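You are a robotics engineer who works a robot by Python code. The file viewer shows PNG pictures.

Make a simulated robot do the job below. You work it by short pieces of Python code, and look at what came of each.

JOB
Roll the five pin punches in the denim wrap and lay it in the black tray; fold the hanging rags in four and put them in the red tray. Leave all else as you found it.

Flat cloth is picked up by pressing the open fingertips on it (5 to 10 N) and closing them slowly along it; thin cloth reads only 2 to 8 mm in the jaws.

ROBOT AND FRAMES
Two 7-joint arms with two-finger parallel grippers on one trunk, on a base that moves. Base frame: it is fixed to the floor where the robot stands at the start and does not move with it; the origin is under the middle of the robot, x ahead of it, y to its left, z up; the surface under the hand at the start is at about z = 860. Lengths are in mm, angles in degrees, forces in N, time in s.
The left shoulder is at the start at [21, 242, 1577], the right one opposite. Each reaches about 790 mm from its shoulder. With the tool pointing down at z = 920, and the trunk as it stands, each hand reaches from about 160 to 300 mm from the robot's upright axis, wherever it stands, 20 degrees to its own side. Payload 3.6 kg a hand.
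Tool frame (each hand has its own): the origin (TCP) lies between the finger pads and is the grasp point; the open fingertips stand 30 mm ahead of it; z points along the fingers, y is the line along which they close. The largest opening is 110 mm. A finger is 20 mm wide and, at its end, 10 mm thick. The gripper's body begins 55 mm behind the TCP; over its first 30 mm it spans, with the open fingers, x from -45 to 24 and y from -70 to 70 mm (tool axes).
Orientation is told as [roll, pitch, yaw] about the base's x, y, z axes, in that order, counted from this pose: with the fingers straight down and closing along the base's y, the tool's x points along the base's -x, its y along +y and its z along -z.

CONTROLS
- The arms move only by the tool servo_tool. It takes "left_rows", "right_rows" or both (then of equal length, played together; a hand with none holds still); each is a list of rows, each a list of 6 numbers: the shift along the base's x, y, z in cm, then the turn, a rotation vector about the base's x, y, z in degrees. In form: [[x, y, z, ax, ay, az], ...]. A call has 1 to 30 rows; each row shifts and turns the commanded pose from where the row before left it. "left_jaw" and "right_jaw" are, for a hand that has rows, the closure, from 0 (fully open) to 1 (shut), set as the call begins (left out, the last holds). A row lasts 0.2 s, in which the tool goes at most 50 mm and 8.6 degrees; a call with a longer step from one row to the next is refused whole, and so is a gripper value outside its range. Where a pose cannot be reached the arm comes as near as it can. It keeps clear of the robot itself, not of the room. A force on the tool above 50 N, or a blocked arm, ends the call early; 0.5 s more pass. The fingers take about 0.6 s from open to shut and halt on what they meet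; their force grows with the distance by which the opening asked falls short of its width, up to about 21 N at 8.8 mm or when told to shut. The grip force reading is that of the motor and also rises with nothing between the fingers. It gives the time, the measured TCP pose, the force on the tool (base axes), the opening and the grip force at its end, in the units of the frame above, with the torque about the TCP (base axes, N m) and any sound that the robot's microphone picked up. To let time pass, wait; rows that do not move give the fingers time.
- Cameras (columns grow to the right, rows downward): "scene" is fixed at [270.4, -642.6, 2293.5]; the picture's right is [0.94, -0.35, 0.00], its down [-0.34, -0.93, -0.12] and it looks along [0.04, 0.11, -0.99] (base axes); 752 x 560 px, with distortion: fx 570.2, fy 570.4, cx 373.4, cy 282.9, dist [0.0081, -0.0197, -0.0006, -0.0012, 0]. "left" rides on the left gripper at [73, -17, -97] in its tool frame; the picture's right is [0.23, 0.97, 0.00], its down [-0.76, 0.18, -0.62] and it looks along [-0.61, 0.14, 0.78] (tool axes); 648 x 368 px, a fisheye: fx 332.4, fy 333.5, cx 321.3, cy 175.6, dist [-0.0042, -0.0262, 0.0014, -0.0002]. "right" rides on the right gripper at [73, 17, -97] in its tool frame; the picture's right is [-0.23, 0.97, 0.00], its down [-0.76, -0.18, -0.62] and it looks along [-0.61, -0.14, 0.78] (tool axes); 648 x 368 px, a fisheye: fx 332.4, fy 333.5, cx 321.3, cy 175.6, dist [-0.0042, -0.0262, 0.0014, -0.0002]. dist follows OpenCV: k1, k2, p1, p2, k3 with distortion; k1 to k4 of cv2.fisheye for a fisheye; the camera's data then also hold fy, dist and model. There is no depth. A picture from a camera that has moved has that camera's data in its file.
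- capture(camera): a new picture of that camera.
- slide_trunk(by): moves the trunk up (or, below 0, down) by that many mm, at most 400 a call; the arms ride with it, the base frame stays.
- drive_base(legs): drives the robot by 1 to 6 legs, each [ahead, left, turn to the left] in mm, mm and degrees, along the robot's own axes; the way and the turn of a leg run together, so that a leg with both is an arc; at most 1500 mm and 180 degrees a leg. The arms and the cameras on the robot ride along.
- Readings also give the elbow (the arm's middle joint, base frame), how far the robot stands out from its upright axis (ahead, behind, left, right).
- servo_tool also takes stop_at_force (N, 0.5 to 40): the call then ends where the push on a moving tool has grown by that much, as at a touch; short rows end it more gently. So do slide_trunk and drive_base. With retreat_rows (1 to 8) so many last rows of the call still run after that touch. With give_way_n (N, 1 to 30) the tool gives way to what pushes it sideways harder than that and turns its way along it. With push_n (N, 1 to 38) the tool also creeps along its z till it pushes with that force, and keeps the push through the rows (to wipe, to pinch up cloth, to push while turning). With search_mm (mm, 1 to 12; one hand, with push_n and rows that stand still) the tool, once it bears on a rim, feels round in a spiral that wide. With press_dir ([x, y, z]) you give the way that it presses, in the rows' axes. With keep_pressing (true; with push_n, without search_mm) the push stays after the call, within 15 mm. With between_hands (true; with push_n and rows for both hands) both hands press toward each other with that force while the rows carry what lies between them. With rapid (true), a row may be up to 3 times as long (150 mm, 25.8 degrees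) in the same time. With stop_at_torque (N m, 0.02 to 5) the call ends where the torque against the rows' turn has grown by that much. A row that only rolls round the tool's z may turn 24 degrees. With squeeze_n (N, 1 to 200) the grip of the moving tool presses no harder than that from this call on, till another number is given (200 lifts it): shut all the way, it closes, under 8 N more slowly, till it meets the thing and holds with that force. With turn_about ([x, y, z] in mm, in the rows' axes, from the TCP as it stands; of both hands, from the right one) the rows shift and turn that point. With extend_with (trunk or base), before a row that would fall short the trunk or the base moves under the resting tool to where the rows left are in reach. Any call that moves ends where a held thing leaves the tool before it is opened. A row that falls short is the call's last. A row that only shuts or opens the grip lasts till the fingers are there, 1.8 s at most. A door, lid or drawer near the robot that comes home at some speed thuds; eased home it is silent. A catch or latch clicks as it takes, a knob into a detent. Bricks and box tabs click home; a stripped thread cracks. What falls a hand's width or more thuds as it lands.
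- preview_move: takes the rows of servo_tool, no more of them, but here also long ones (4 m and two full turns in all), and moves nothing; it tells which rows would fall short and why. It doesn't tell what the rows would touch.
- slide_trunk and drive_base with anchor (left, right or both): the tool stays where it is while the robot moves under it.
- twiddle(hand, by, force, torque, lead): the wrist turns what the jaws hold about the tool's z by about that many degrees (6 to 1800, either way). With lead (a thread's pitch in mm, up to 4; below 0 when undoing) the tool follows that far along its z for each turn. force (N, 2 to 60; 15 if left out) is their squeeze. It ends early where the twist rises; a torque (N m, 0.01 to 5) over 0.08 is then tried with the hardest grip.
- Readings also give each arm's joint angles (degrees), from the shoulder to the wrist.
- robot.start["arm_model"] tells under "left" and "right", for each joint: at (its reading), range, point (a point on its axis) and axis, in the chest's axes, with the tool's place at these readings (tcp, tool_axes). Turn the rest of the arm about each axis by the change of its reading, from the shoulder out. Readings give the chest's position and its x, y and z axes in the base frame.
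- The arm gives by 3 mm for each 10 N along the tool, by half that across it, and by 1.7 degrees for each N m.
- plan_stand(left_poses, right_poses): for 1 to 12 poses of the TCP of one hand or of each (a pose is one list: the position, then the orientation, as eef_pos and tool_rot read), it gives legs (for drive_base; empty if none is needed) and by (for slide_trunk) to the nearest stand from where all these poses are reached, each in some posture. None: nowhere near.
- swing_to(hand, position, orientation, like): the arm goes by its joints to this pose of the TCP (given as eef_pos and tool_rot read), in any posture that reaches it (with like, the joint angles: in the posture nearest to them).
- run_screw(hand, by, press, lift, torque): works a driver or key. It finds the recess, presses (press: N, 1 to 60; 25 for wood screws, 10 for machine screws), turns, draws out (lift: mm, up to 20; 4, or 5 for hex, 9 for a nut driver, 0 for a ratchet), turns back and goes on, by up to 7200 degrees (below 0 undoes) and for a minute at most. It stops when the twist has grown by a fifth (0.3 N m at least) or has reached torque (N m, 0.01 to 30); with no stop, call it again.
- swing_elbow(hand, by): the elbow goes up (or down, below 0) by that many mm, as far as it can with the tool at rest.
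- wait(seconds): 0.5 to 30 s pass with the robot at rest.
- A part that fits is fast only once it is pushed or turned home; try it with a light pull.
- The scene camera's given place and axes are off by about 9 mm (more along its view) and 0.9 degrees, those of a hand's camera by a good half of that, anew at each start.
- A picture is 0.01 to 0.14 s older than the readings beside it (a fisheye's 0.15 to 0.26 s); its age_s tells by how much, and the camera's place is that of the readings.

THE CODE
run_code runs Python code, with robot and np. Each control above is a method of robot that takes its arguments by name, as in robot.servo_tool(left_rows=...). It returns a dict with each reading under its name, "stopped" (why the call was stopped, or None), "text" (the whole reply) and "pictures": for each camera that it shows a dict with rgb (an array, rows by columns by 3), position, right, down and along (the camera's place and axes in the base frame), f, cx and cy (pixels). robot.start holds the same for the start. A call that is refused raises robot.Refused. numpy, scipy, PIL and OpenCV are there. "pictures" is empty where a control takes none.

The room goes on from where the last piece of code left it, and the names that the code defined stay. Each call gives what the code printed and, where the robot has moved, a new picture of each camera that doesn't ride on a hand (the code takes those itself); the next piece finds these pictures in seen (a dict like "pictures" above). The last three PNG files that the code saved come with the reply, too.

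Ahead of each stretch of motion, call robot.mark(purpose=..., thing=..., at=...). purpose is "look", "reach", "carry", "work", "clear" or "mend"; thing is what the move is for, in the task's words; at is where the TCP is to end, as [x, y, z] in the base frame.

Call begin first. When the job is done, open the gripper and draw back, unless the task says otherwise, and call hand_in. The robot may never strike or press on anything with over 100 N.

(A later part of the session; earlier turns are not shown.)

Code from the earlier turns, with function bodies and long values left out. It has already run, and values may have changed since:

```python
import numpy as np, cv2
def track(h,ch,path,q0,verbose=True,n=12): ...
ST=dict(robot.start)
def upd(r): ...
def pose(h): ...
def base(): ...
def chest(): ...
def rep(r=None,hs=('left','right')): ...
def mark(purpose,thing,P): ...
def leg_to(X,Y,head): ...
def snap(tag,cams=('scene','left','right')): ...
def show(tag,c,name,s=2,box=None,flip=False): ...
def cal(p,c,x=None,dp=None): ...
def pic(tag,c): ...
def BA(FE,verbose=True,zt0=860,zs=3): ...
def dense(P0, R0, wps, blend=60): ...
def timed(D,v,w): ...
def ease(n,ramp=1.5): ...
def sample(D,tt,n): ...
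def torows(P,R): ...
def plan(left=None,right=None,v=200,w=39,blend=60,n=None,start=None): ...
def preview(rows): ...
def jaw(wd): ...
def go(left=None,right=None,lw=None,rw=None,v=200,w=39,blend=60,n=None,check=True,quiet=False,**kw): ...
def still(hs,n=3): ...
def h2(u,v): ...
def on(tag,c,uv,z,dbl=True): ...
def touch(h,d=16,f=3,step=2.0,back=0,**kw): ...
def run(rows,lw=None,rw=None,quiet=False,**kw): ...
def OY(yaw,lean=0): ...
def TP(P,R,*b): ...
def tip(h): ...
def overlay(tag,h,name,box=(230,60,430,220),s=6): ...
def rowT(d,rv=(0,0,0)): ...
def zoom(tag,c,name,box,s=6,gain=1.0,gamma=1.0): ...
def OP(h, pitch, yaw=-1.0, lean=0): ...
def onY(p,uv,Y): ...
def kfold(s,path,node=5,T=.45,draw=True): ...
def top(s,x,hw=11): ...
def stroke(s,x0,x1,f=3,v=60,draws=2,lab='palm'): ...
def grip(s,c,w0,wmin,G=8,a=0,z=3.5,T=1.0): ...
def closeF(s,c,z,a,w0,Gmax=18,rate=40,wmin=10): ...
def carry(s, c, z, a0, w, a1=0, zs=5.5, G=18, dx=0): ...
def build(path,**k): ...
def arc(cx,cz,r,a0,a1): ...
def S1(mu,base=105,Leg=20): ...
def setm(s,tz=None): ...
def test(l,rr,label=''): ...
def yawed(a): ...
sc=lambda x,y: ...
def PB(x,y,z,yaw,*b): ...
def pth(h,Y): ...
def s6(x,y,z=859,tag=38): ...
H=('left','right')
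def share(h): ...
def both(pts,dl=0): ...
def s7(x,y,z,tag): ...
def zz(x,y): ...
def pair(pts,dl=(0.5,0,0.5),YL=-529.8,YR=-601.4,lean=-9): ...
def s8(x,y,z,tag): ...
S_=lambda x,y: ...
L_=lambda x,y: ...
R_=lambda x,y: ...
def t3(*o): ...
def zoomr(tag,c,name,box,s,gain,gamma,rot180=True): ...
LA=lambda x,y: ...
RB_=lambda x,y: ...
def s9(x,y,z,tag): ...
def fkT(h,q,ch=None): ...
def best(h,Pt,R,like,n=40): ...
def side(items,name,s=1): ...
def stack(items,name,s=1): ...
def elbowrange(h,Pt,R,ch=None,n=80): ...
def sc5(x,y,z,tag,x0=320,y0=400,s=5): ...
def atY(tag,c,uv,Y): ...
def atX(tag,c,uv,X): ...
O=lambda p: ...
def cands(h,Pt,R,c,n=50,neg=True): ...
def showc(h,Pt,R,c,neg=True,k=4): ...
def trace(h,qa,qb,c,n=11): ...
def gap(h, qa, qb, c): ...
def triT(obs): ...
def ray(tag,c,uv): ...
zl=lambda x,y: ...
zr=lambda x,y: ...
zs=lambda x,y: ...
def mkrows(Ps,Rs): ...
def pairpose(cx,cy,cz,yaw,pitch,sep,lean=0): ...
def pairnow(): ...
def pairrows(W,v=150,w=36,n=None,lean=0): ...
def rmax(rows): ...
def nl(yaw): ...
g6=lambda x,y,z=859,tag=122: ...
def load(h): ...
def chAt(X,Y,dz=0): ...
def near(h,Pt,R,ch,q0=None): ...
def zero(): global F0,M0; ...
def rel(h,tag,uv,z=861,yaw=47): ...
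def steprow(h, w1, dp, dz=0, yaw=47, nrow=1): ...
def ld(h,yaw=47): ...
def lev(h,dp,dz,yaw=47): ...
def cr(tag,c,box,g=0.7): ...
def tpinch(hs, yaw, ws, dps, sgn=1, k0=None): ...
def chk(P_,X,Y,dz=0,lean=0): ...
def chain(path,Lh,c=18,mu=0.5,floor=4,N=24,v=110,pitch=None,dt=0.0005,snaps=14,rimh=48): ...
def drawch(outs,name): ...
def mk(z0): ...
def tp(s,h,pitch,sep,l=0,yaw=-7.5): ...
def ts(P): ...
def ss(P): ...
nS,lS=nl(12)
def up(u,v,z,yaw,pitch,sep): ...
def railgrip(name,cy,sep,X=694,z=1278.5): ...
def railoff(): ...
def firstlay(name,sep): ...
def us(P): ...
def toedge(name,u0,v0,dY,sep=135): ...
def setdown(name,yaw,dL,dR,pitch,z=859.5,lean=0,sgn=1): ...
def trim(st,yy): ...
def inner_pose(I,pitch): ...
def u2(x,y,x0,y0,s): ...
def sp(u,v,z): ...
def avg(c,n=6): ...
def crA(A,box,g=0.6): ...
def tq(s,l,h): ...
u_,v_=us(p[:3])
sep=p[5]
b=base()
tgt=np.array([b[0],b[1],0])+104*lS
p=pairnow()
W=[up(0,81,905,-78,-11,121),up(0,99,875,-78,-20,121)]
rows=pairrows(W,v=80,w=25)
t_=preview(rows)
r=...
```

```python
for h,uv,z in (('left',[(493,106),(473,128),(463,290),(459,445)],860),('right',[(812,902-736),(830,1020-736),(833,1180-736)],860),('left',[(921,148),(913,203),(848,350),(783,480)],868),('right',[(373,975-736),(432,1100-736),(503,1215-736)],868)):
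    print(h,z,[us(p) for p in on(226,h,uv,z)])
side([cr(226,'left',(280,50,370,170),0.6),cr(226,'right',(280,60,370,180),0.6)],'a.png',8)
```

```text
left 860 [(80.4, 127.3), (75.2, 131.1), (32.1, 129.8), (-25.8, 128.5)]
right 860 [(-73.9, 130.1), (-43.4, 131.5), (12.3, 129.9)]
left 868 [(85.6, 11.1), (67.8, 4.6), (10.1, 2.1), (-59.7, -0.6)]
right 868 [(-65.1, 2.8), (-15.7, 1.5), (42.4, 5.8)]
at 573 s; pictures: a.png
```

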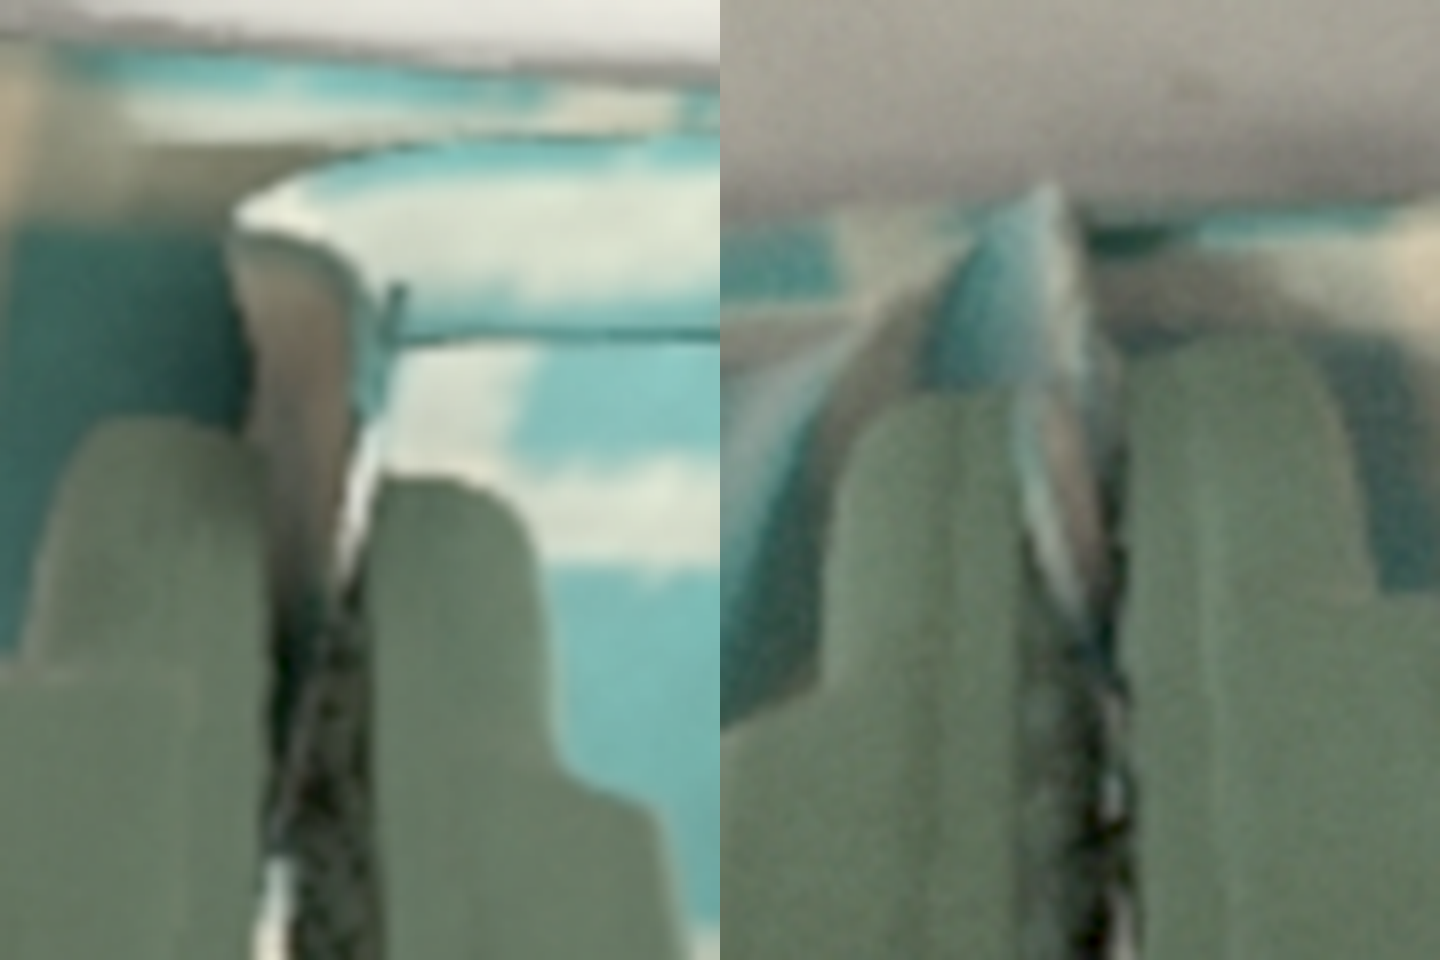

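```python
mark('work','teal rag',np.array(up(0,130,904,0,0,0)[:3]))
W=[up(0,104,872,-78,-18,121),up(0,117,871,-78,-13,121),up(0,129,874,-78,-8,121),up(0,130,884,-78,-6,120)]
rows=pairrows(W,v=45,w=22); rows={h:[rowT([0,0,-1])]+x for h,x in rows.items()}; t_=preview(rows); print(rmax(rows),t_)
if 'every row' in t_:
    r=run(rows,lw=17,rw=17); snap(227)
    mark('reach','teal rag',np.array(up(0,114,920,0,0,0)[:3]))
    rows=pairrows([up(0,122,892,-78,-5,118),up(0,113,890,-78,-4,116)],v=45,w=22)
    r=run(rows,lw=44,rw=44); print(pairnow().round(1),us(pairnow()[:3]))
    snap(228); stack([np.hstack([np.array(cr(k,c,(190,20,510,240))) for k in (227,228)]) for c in H],'a.png',2.6)
```

```text
{'left': (7, 8, np.float64(3.8)), 'right': (7, 8, np.float64(3.8))} every row is in reach
NOTE ['stops so far: 1']
left: P[ 456.2 -481.9  912.7] z[0.02, -0.1, -0.99] y[0.21, -0.97, 0.11] w=16.8 gf=0.0 F[ 0.3 -0.1  0.3] q[54, 32, -76, 96, 87, -95, -78] el[294, -222, 1141]
right: P[ 338.9 -507.2  912.2] z[0.03, -0.1, -0.99] y[-0.2, 0.97, -0.1] w=16.8 gf=0.1 F[-0.   0.4  0. ] q[73, -11, -110, 82, 99, -93, 115] el[347, -760, 1200]
t 574.4 base [  25.5 -600.5   -0.3] chest [  50.4 -600.5 1313.8]
NOTE ['stops so far: 1']
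left: P[ 457.  -500.7  920.1] z[0.02, -0.07, -1.0] y[0.21, -0.98, 0.07] w=43.9 gf=0.1 F[ 0.1 -0.1  0.2] q[56, 28, -78, 94, 88, -99, -74] el[306, -240, 1144]
right: P[ 344.1 -524.   919.9] z[0.01, -0.07, -1.0] y[-0.21, 0.98, -0.07] w=43.6 gf=0.1 F[0.2 0.2 0.1] q[74, -6, -109, 87, 98, -92, 114] el[356, -784, 1205]
t 575.6 base [  25.5 -600.5   -0.3] chest [  50.2 -600.4 1313.8]
[ 401.  -514.4  890.1  -78.3   -4.1  115.4] (-0.5, 113.1)
at 576 s; pictures: scene, a.png
```

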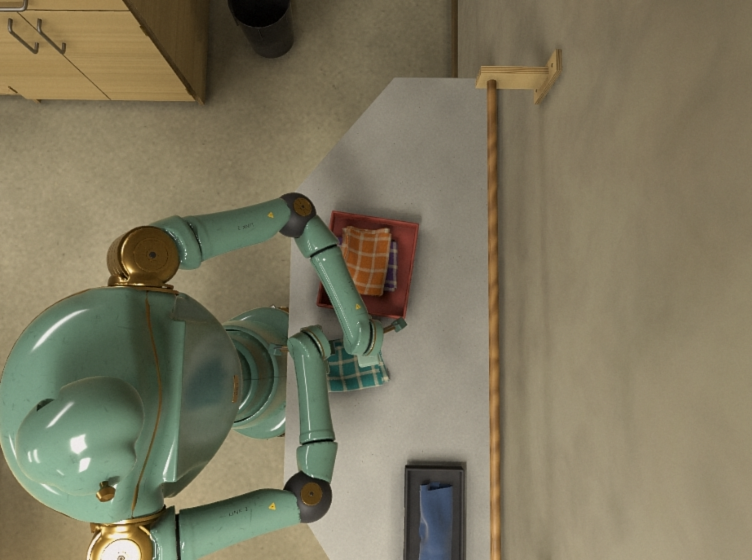

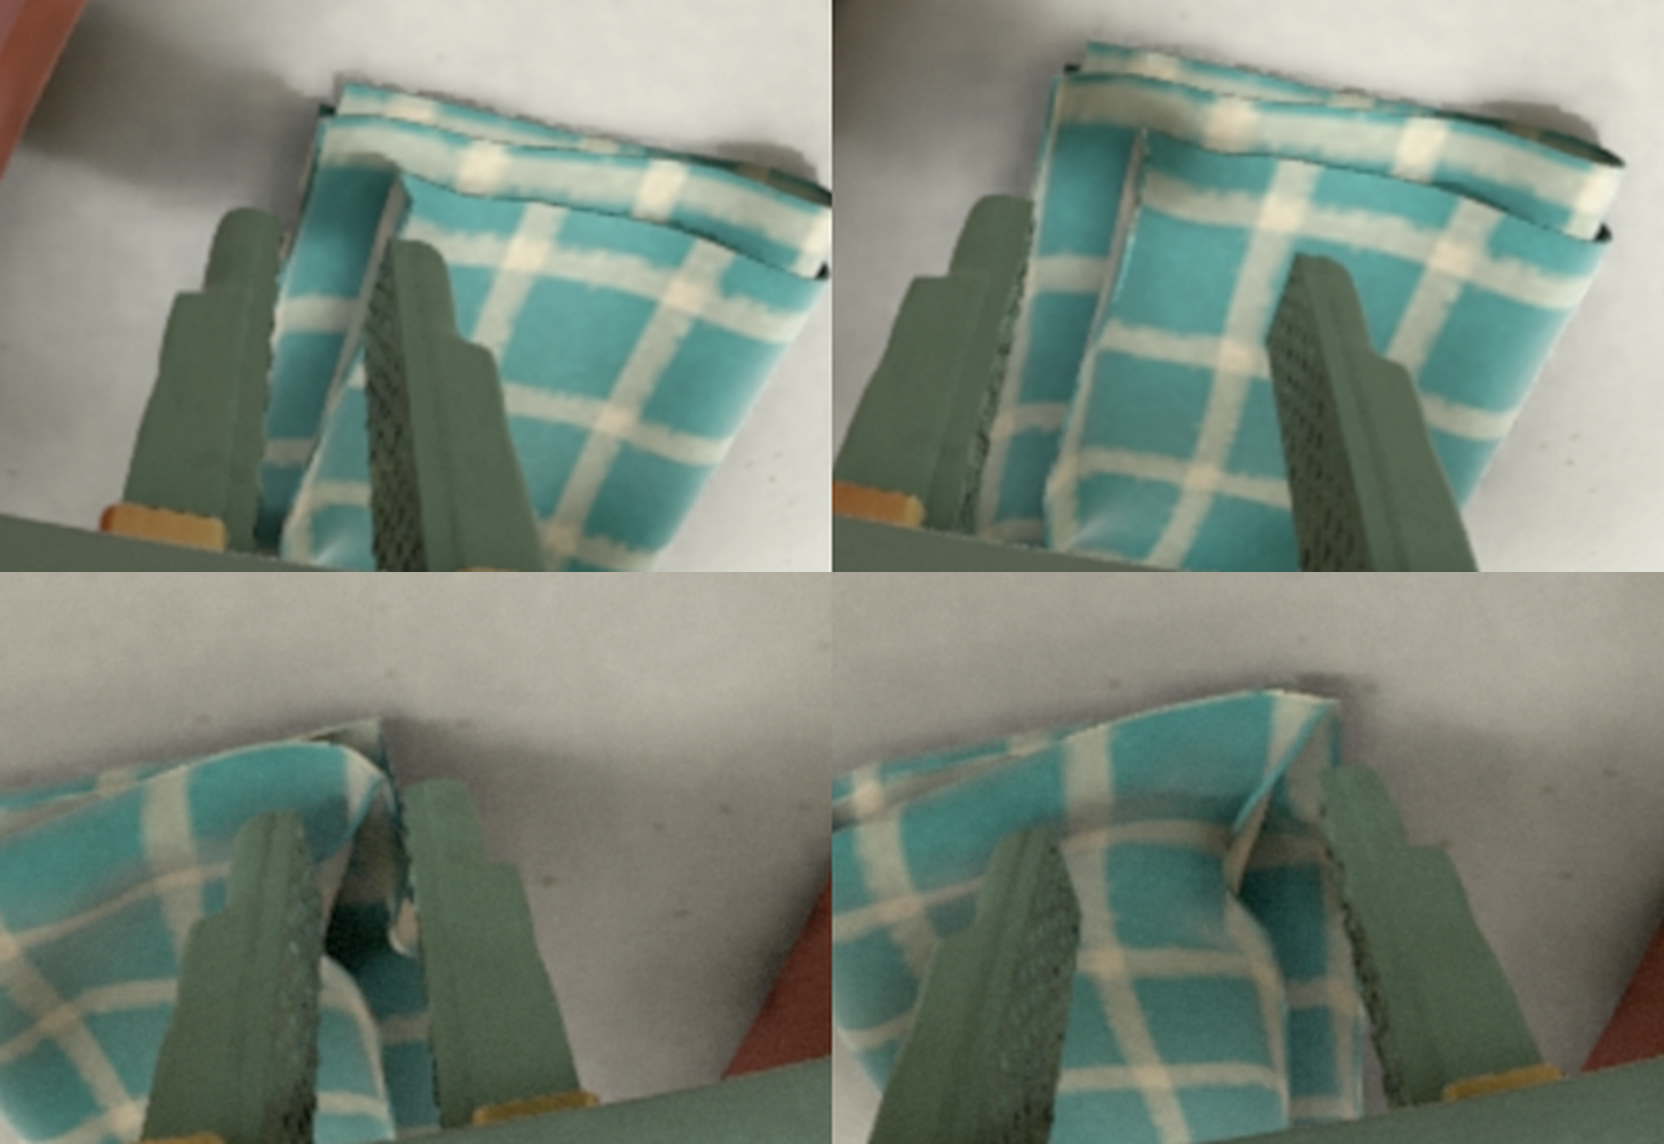

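```python
snap(229); stack([cr(229,'left',(220,25,420,250),0.6),cr(229,'right',(240,45,440,250),0.6)],'a.png',4)
```

```text
at 576 s; pictures: a.png
```

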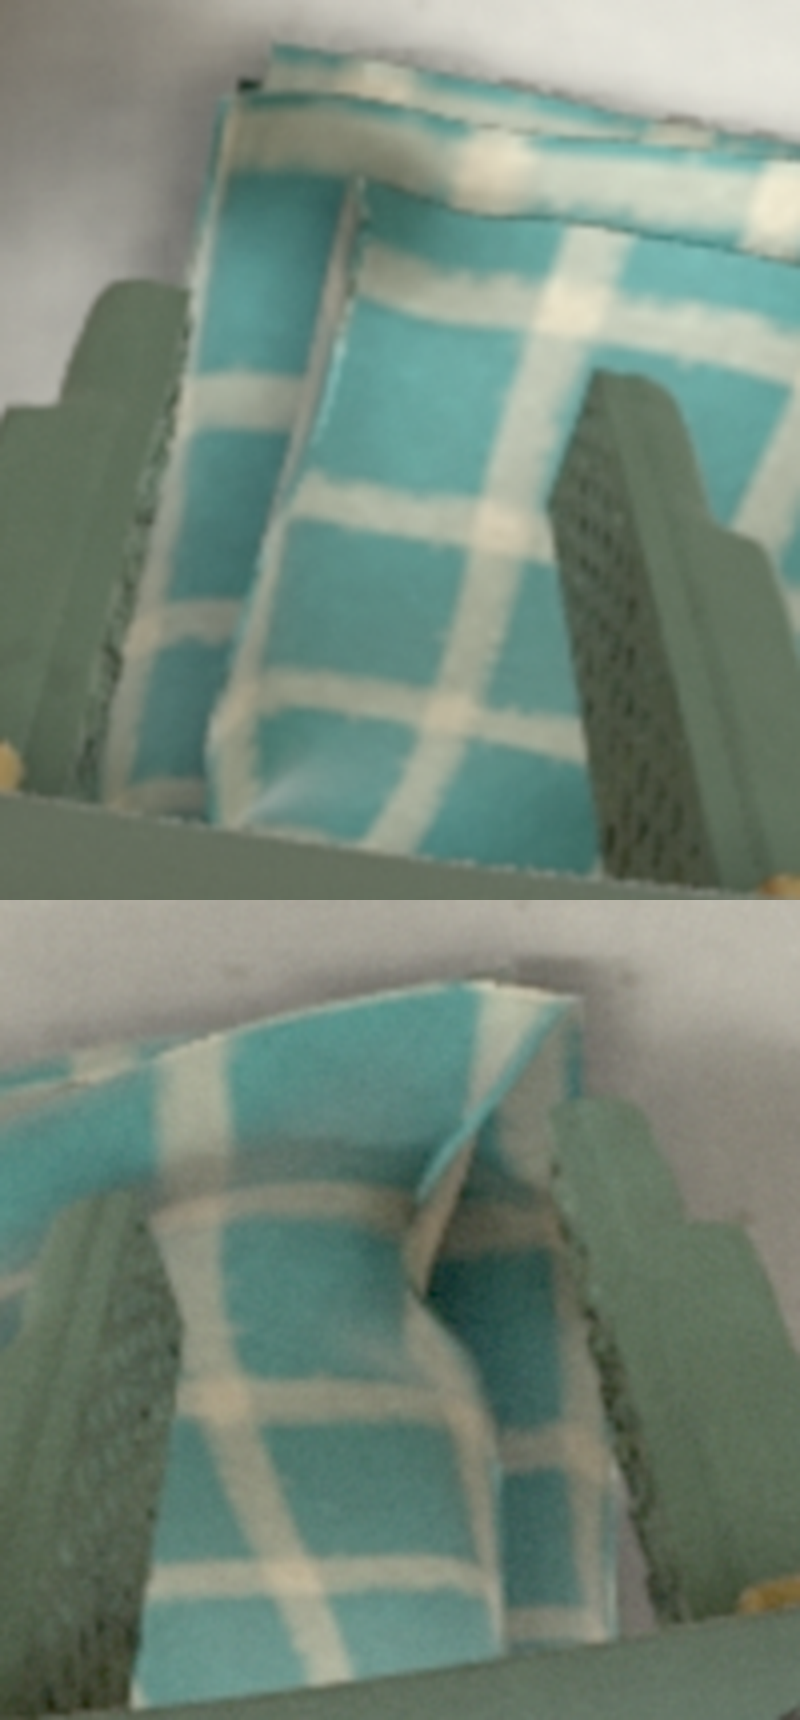

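```python
rel('left',229,[u2(x,y,220,25,4) for x,y in ((222,98),(238,80),(272,43),(196,270),(130,620),(362,180),(295,490))],862,-78)
rel('right',229,[u2(x,y-900,240,45,4) for x,y in ((580,998),(583,1090),(612,1460),(618,1630),(410,1270),(500,1450),(190,1045))],862,-78)
```

```text
left (551.0, 99.0) [ 469.2 -480.2  862. ] n -19.7 l 16.1
left (559.0, 90.0) [ 472.1 -481.1  862. ] n -18.1 l 18.8
left (576.0, 71.5) [ 478.1 -483.1  862. ] n -14.9 l 24.2
left (538.0, 185.0) [ 445.9 -485.5  862. ] n -19.3 l -7.8
left (505.0, 360.0) [ 385.8 -495.7  862. ] n -21.8 l -68.7
left (621.0, 140.0) [ 465.5 -500.6  862. ] n -0.5 l 8.3
left (587.5, 295.0) [ 418.  -510.8  862. ] n -0.4 l -40.3
right (770.0, 139.0) [ 326.4 -500.8  862. ] n -28.5 l -12.4
right (771.5, 185.0) [ 338.9 -499.6  862. ] n -27.1 l 0.0
right (786.0, 370.0) [ 399.4 -489.5  862. ] n -24.4 l 61.4
right (789.0, 455.0) [ 437.5 -483.5  862. ] n -22.3 l 99.9
right (685.0, 275.0) [ 366.8 -521.   862. ] n -0.3 l 22.9
right (730.0, 365.0) [ 398.2 -506.8  862. ] n -7.7 l 56.6
right (575.0, 162.5) [ 333.8 -549.1  862. ] n 20.3 l -15.2
at 576 s; pictures: none, as the robot has not moved
```

```python
st=setdown('teal rag',-78,(0,-3),(-6.5,4),-4,z=860.0,sgn=-1)
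mark('work','teal rag',(tip('left')+tip('right'))/2+[0,0,30])
st=trim(st,102)
snap(230); stack([cr(230,'left',(200,25,440,250),0.6),cr(230,'right',(200,45,440,250),0.6)],'a.png',4)
```

```text
NOTE ['stops so far: 1']
left t 576.9 w 43.9 gf 0.1 Fn,l,z 1.0 0.9 5.3 centre n 18.8 l -12.9 z 861.3 pitch 3.9
right t 576.9 w 43.6 gf 0.0 Fn,l,z -0.4 1.2 3.8 centre n -9.0 l -3.4 z 861.1 pitch 4.2
NOTE ['stops so far: 1']
left t 577.3 w 43.9 gf 0.2 Fn,l,z 0.7 0.9 4.2 centre n 2.6 l -10.5 z 861.3 pitch 3.7
right t 577.3 w 43.9 gf 0.2 Fn,l,z 0.7 -0.1 3.8 centre n 13.3 l -4.7 z 861.0 pitch 4.1
at 577 s; pictures: scene, a.png
```

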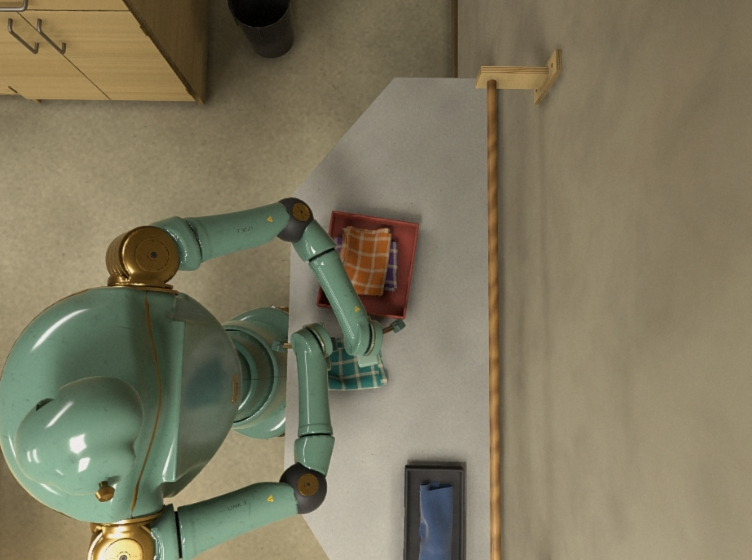

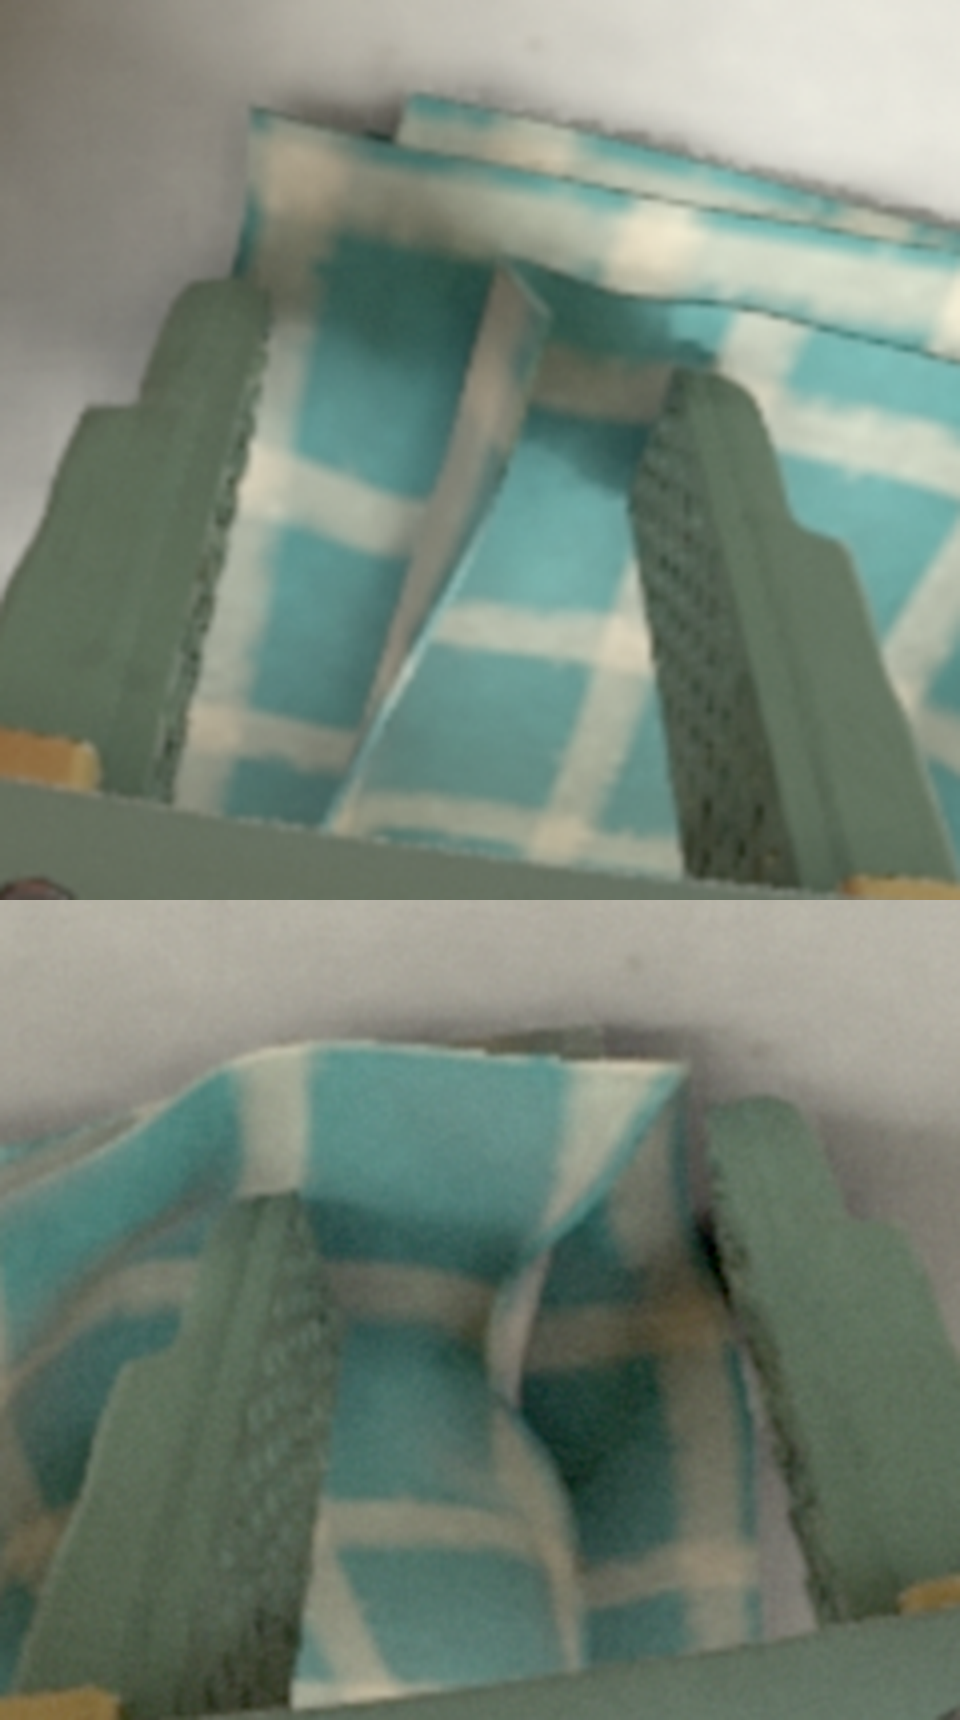

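```python
rel('left',230,[u2(x,y,200,25,4) for x,y in ((252,108),(234,275),(412,95),(500,262))],861,-78)
rel('right',230,[u2(x,y-900,200,45,4) for x,y in ((688,1063),(603,1027),(695,1250),(755,1450))],861,-78)
```

```text
left (526.0, 104.0) [ 472.7 -474.   861. ] n -24.8 l 23.6
left (517.0, 187.5) [ 454.  -478.8  861. ] n -24.0 l 4.3
left (606.0, 97.5) [ 480.  -488.5  861. ] n -9.0 l 27.7
left (650.0, 181.0) [ 466.2 -504.8  861. ] n 4.0 l 10.8
right (744.0, 171.5) [ 325.3 -501.6  861. ] n -21.1 l -17.0
right (701.5, 153.5) [ 321.6 -510.4  861. ] n -13.2 l -22.4
right (747.5, 265.0) [ 347.7 -499.4  861. ] n -18.5 l 5.4
right (777.5, 365.0) [ 376.1 -489.7  861. ] n -22.1 l 35.2
at 577 s; pictures: none, as the robot has not moved
```

```python
n_,l_=nl(-78)
r=run({'left':[rowT([0,0,4]),rowT([0,0,2])]},quiet=True)
r=run({'left':[rowT(-2.5*n_),rowT([0,0,-3]),rowT([0,0,-3.2])]},lw=51,quiet=True)
st={h:ld(h,102) for h in H}
snap(231); stack([cr(231,'left',(200,25,440,250),0.6)],'a.png',4)
```

```text
NOTE ['stops so far: 1']
NOTE ['stops so far: 1']
left t 578.9 w 50.8 gf 0.0 Fn,l,z 0.0 0.4 3.7 centre n 10.1 l -4.8 z 861.0 pitch 3.8
right t 578.9 w 43.9 gf 0.4 Fn,l,z 1.4 -0.4 3.0 centre n 4.6 l -13.8 z 861.0 pitch 4.0
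at 579 s; pictures: scene, a.png
```

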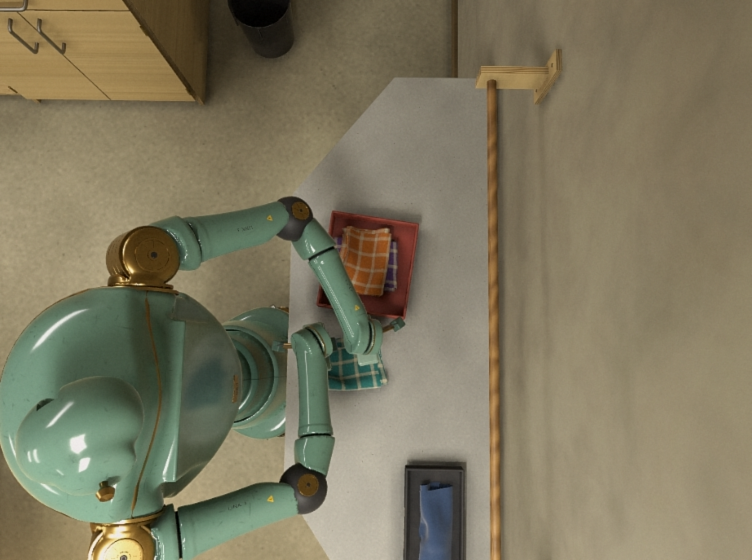

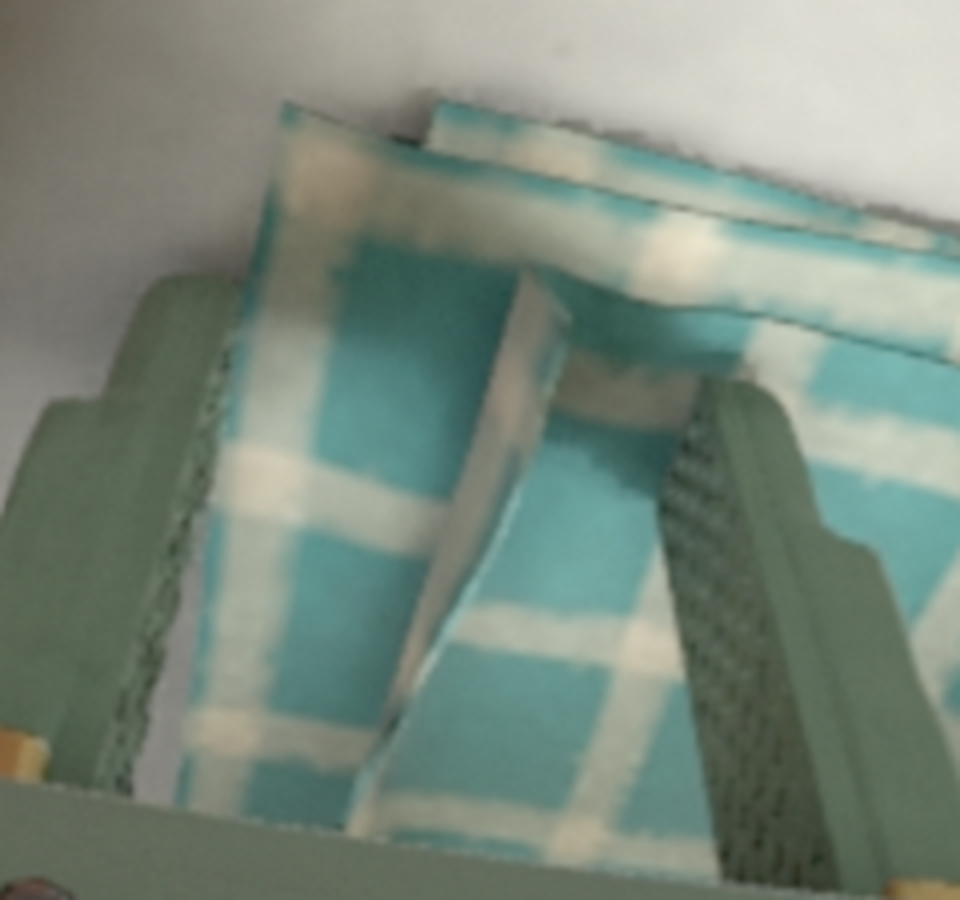

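```python
rows={'left':steprow('left',42,0.5,-0.9,102),'right':steprow('right',ST['right_gripper_width'],0,-1.0,102)}
run(rows,lw=42,quiet=True); snap(232)
tpinch(list(H),-78,(32,23,14,0),(0.8,1.3,2.0,0),-1,k0=233)
stack([np.hstack([np.array(cr(k,'left',(220,30,420,220),0.6)) for k in (233,234,235,236)]),np.hstack([np.array(cr(k,'right',(220,40,420,220),0.6)) for k in (233,234,235,236)])],'a.png',2.2)
```

```text
NOTE ['stops so far: 1']
left t 579.6 w 40.9 gf 0.4 Fn,l,z 1.3 0.3 7.0 centre n 13.1 l -4.6 z 860.8 pitch 4.1
right t 579.6 w 43.6 gf 0.1 Fn,l,z -1.5 0.3 6.6 centre n 19.4 l -1.1 z 861.0 pitch 4.0
NOTE ['stops so far: 1']
left t 580.6 w 31.0 gf 0.7 Fn,l,z 1.3 0.7 6.5 centre n 3.9 l -11.5 z 860.9 pitch 4.6
right t 580.6 w 31.7 gf 1.7 Fn,l,z 2.4 0.2 6.4 centre n -0.1 l -5.7 z 861.1 pitch 4.7
NOTE ['stops so far: 1']
left t 581.7 w 24.1 gf 0.0 Fn,l,z 1.2 0.4 3.0 centre n -32.8 l 2.3 z 860.4 pitch 6.3
right t 581.7 w 22.1 gf 0.4 Fn,l,z 1.6 -0.6 9.2 centre n -13.9 l -5.6 z 861.5 pitch 6.4
NOTE ['stops so far: 1']
left t 582.8 w 14.9 gf 2.5 Fn,l,z 2.2 1.3 6.9 centre n 3.3 l -10.1 z 860.6 pitch 9.2
right t 582.8 w 15.2 gf 3.8 Fn,l,z 1.8 -0.4 6.2 centre n -6.6 l 0.1 z 861.9 pitch 9.4
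NOTE ['stops so far: 1']
left t 583.7 w 9.9 gf 19.7 Fn,l,z 1.5 1.0 5.6 centre n -8.6 l -15.5 z 860.7 pitch 9.2
right t 583.7 w 11.2 gf 21.2 Fn,l,z 1.5 -0.4 9.4 centre n -7.4 l -4.1 z 862.7 pitch 9.5
at 584 s; pictures: scene, a.png
```

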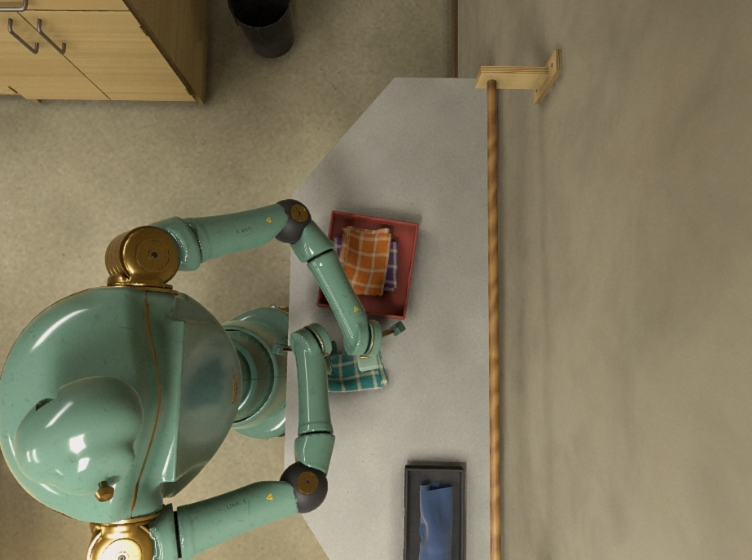

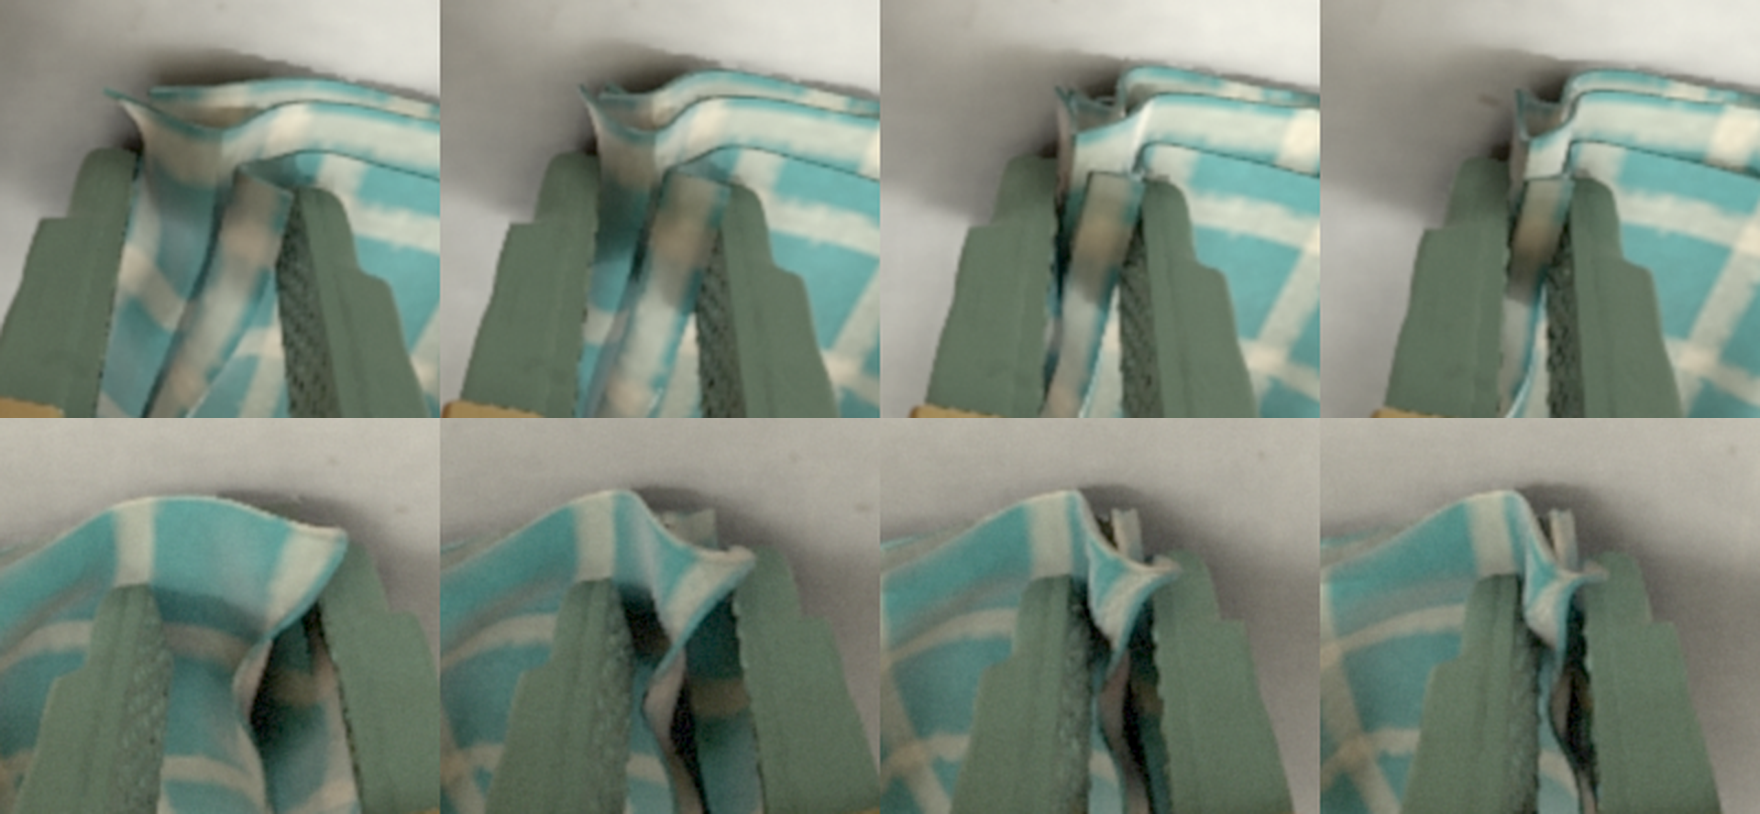

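```python
p=pairnow(); print(p.round(1),us(p[:3]))
mark('carry','teal rag',np.array(tp(-20,62,0,0)[:3]))
rows={h:[rowT([0,0,2]),rowT(4*n_*0.3+[0,0,6]),rowT(3*n_+[0,0,12]),rowT(4*n_+[0,0,14]),rowT(3*n_+[0,0,10])] for h in H}
r=run(rows,lw=0,rw=0); snap(237); stack([pic(237,'left')['rgb'],pic(237,'right')['rgb']],'a.png',2)
```

```text
[ 404.5 -530.4  861.7  -82.5   -9.3  108. ] (-0.3, 96.8)
NOTE ['stops so far: 1']
left: P[ 460.4 -529.9  933. ] z[0.03, -0.16, -0.99] y[0.2, -0.97, 0.16] w=9.6 gf=19.4 F[-0.9 -0.   0.3] q[56, 26, -76, 94, 88, -96, -74] el[311, -250, 1142]
right: P[ 352.6 -544.9  933.5] z[0.03, -0.16, -0.99] y[-0.21, 0.96, -0.16] w=6.6 gf=16.7 F[ 0.8  0.5 -0.2] q[78, -6, -111, 89, 103, -96, 116] el[362, -785, 1222]
t 585.2 base [  25.5 -600.5   -0.3] chest [  50.  -600.4 1313.9]
at 585 s; pictures: scene, a.png
```

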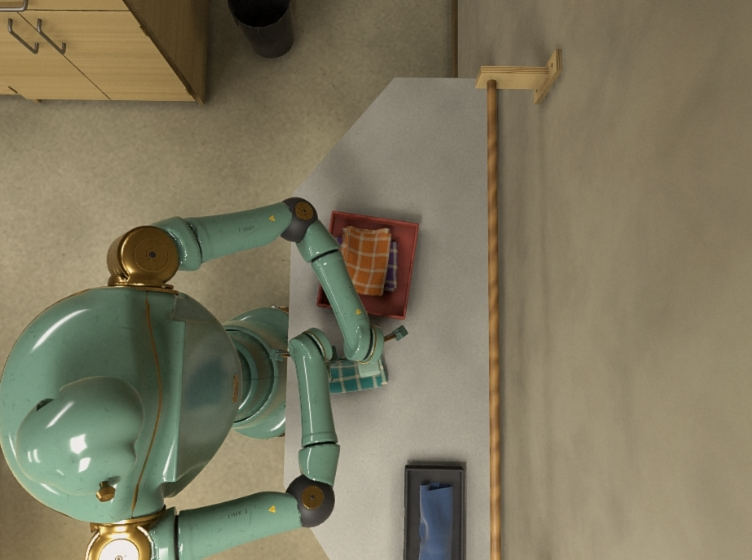

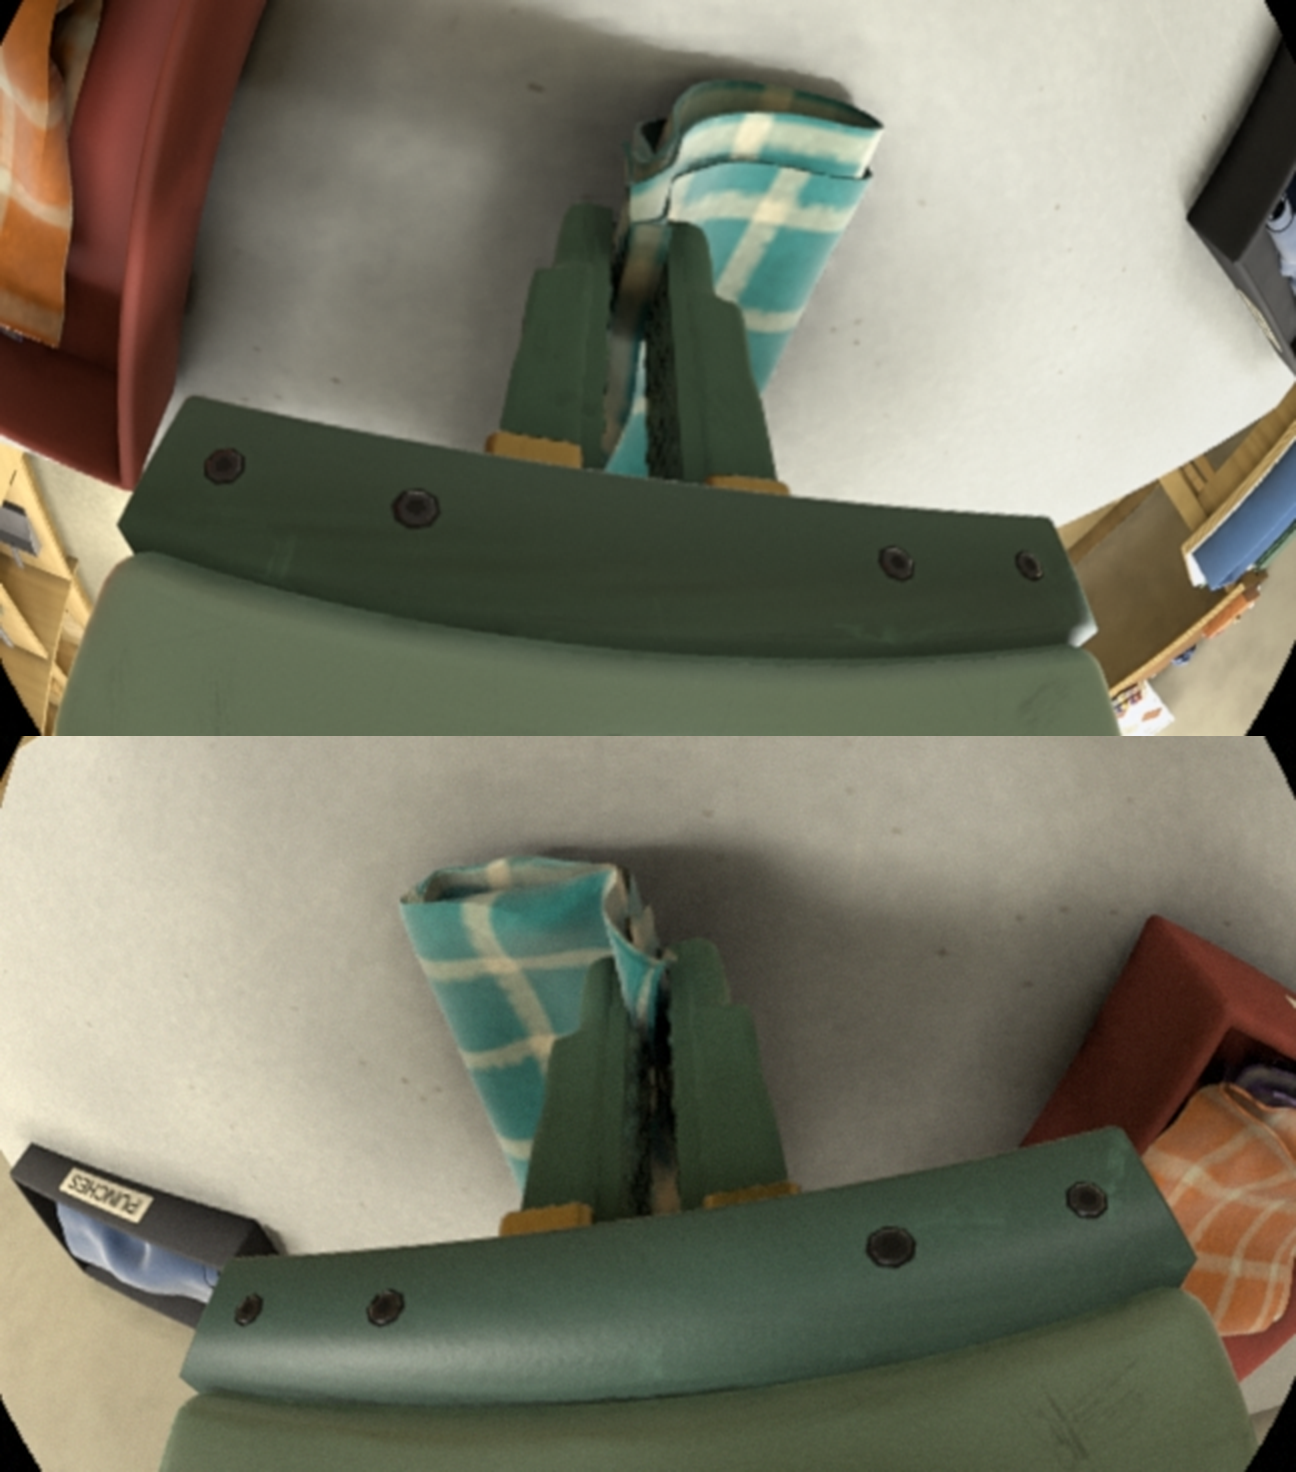

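```python
p=pairnow(); sep=p[5]; b=base()
fin=np.array(tp(64,172,-10,sep)); dY=-309-b[1]; fin[1]-=dY; fin[0]-=(28-b[0])
W=[tuple(up(-1,60,950,-81,-9,sep)),(445,-582,1003,-60,-9,sep),tuple(fin)]
rows=pairrows(W,v=140,w=33); t_=preview(rows); print(rmax(rows),t_)
if 'every row' in t_:
    r=run(rows); snap(238)
    if not r['stopped'] and min(ST[h+'_gripper_width'] for h in H)>3:
        r=upd(robot.drive_base(legs=[leg_to(28,-309,0)])); p=pairnow(); print(p.round(1),ts(p[:3]),r['stopped'])
        snap(239); stack([pic(239,'left')['rgb'],pic(239,'right')['rgb']],'a.png',2)
```

```text
{'left': (15, 27, np.float64(7.3)), 'right': (15, 27, np.float64(7.3))} every row is in reach
NOTE ['stops so far: 1']
left: P[ 520.6 -552.3 1059.4] z[0.17, -0.02, -0.98] y[0.98, -0.12, 0.18] w=10.2 gf=20.8 F[-0.3 -0.4 -0.1] q[78, 19, -81, 92, 101, -109, 8] el[367, -286, 1235]
right: P[ 506.  -659.5 1059.2] z[0.17, -0.02, -0.99] y[-0.98, 0.13, -0.17] w=6.3 gf=16.8 F[-0.   0.4  0.1] q[83, 20, -89, 94, 104, -105, 25] el[365, -923, 1260]
t 588.6 base [  25.5 -600.5   -0.3] chest [  50.3 -600.8 1313.1]
[ 521.4 -315.4 1029.9   -7.6  -10.   108.3] (65.1, -0.9) None
at 591 s; pictures: scene, a.png
```

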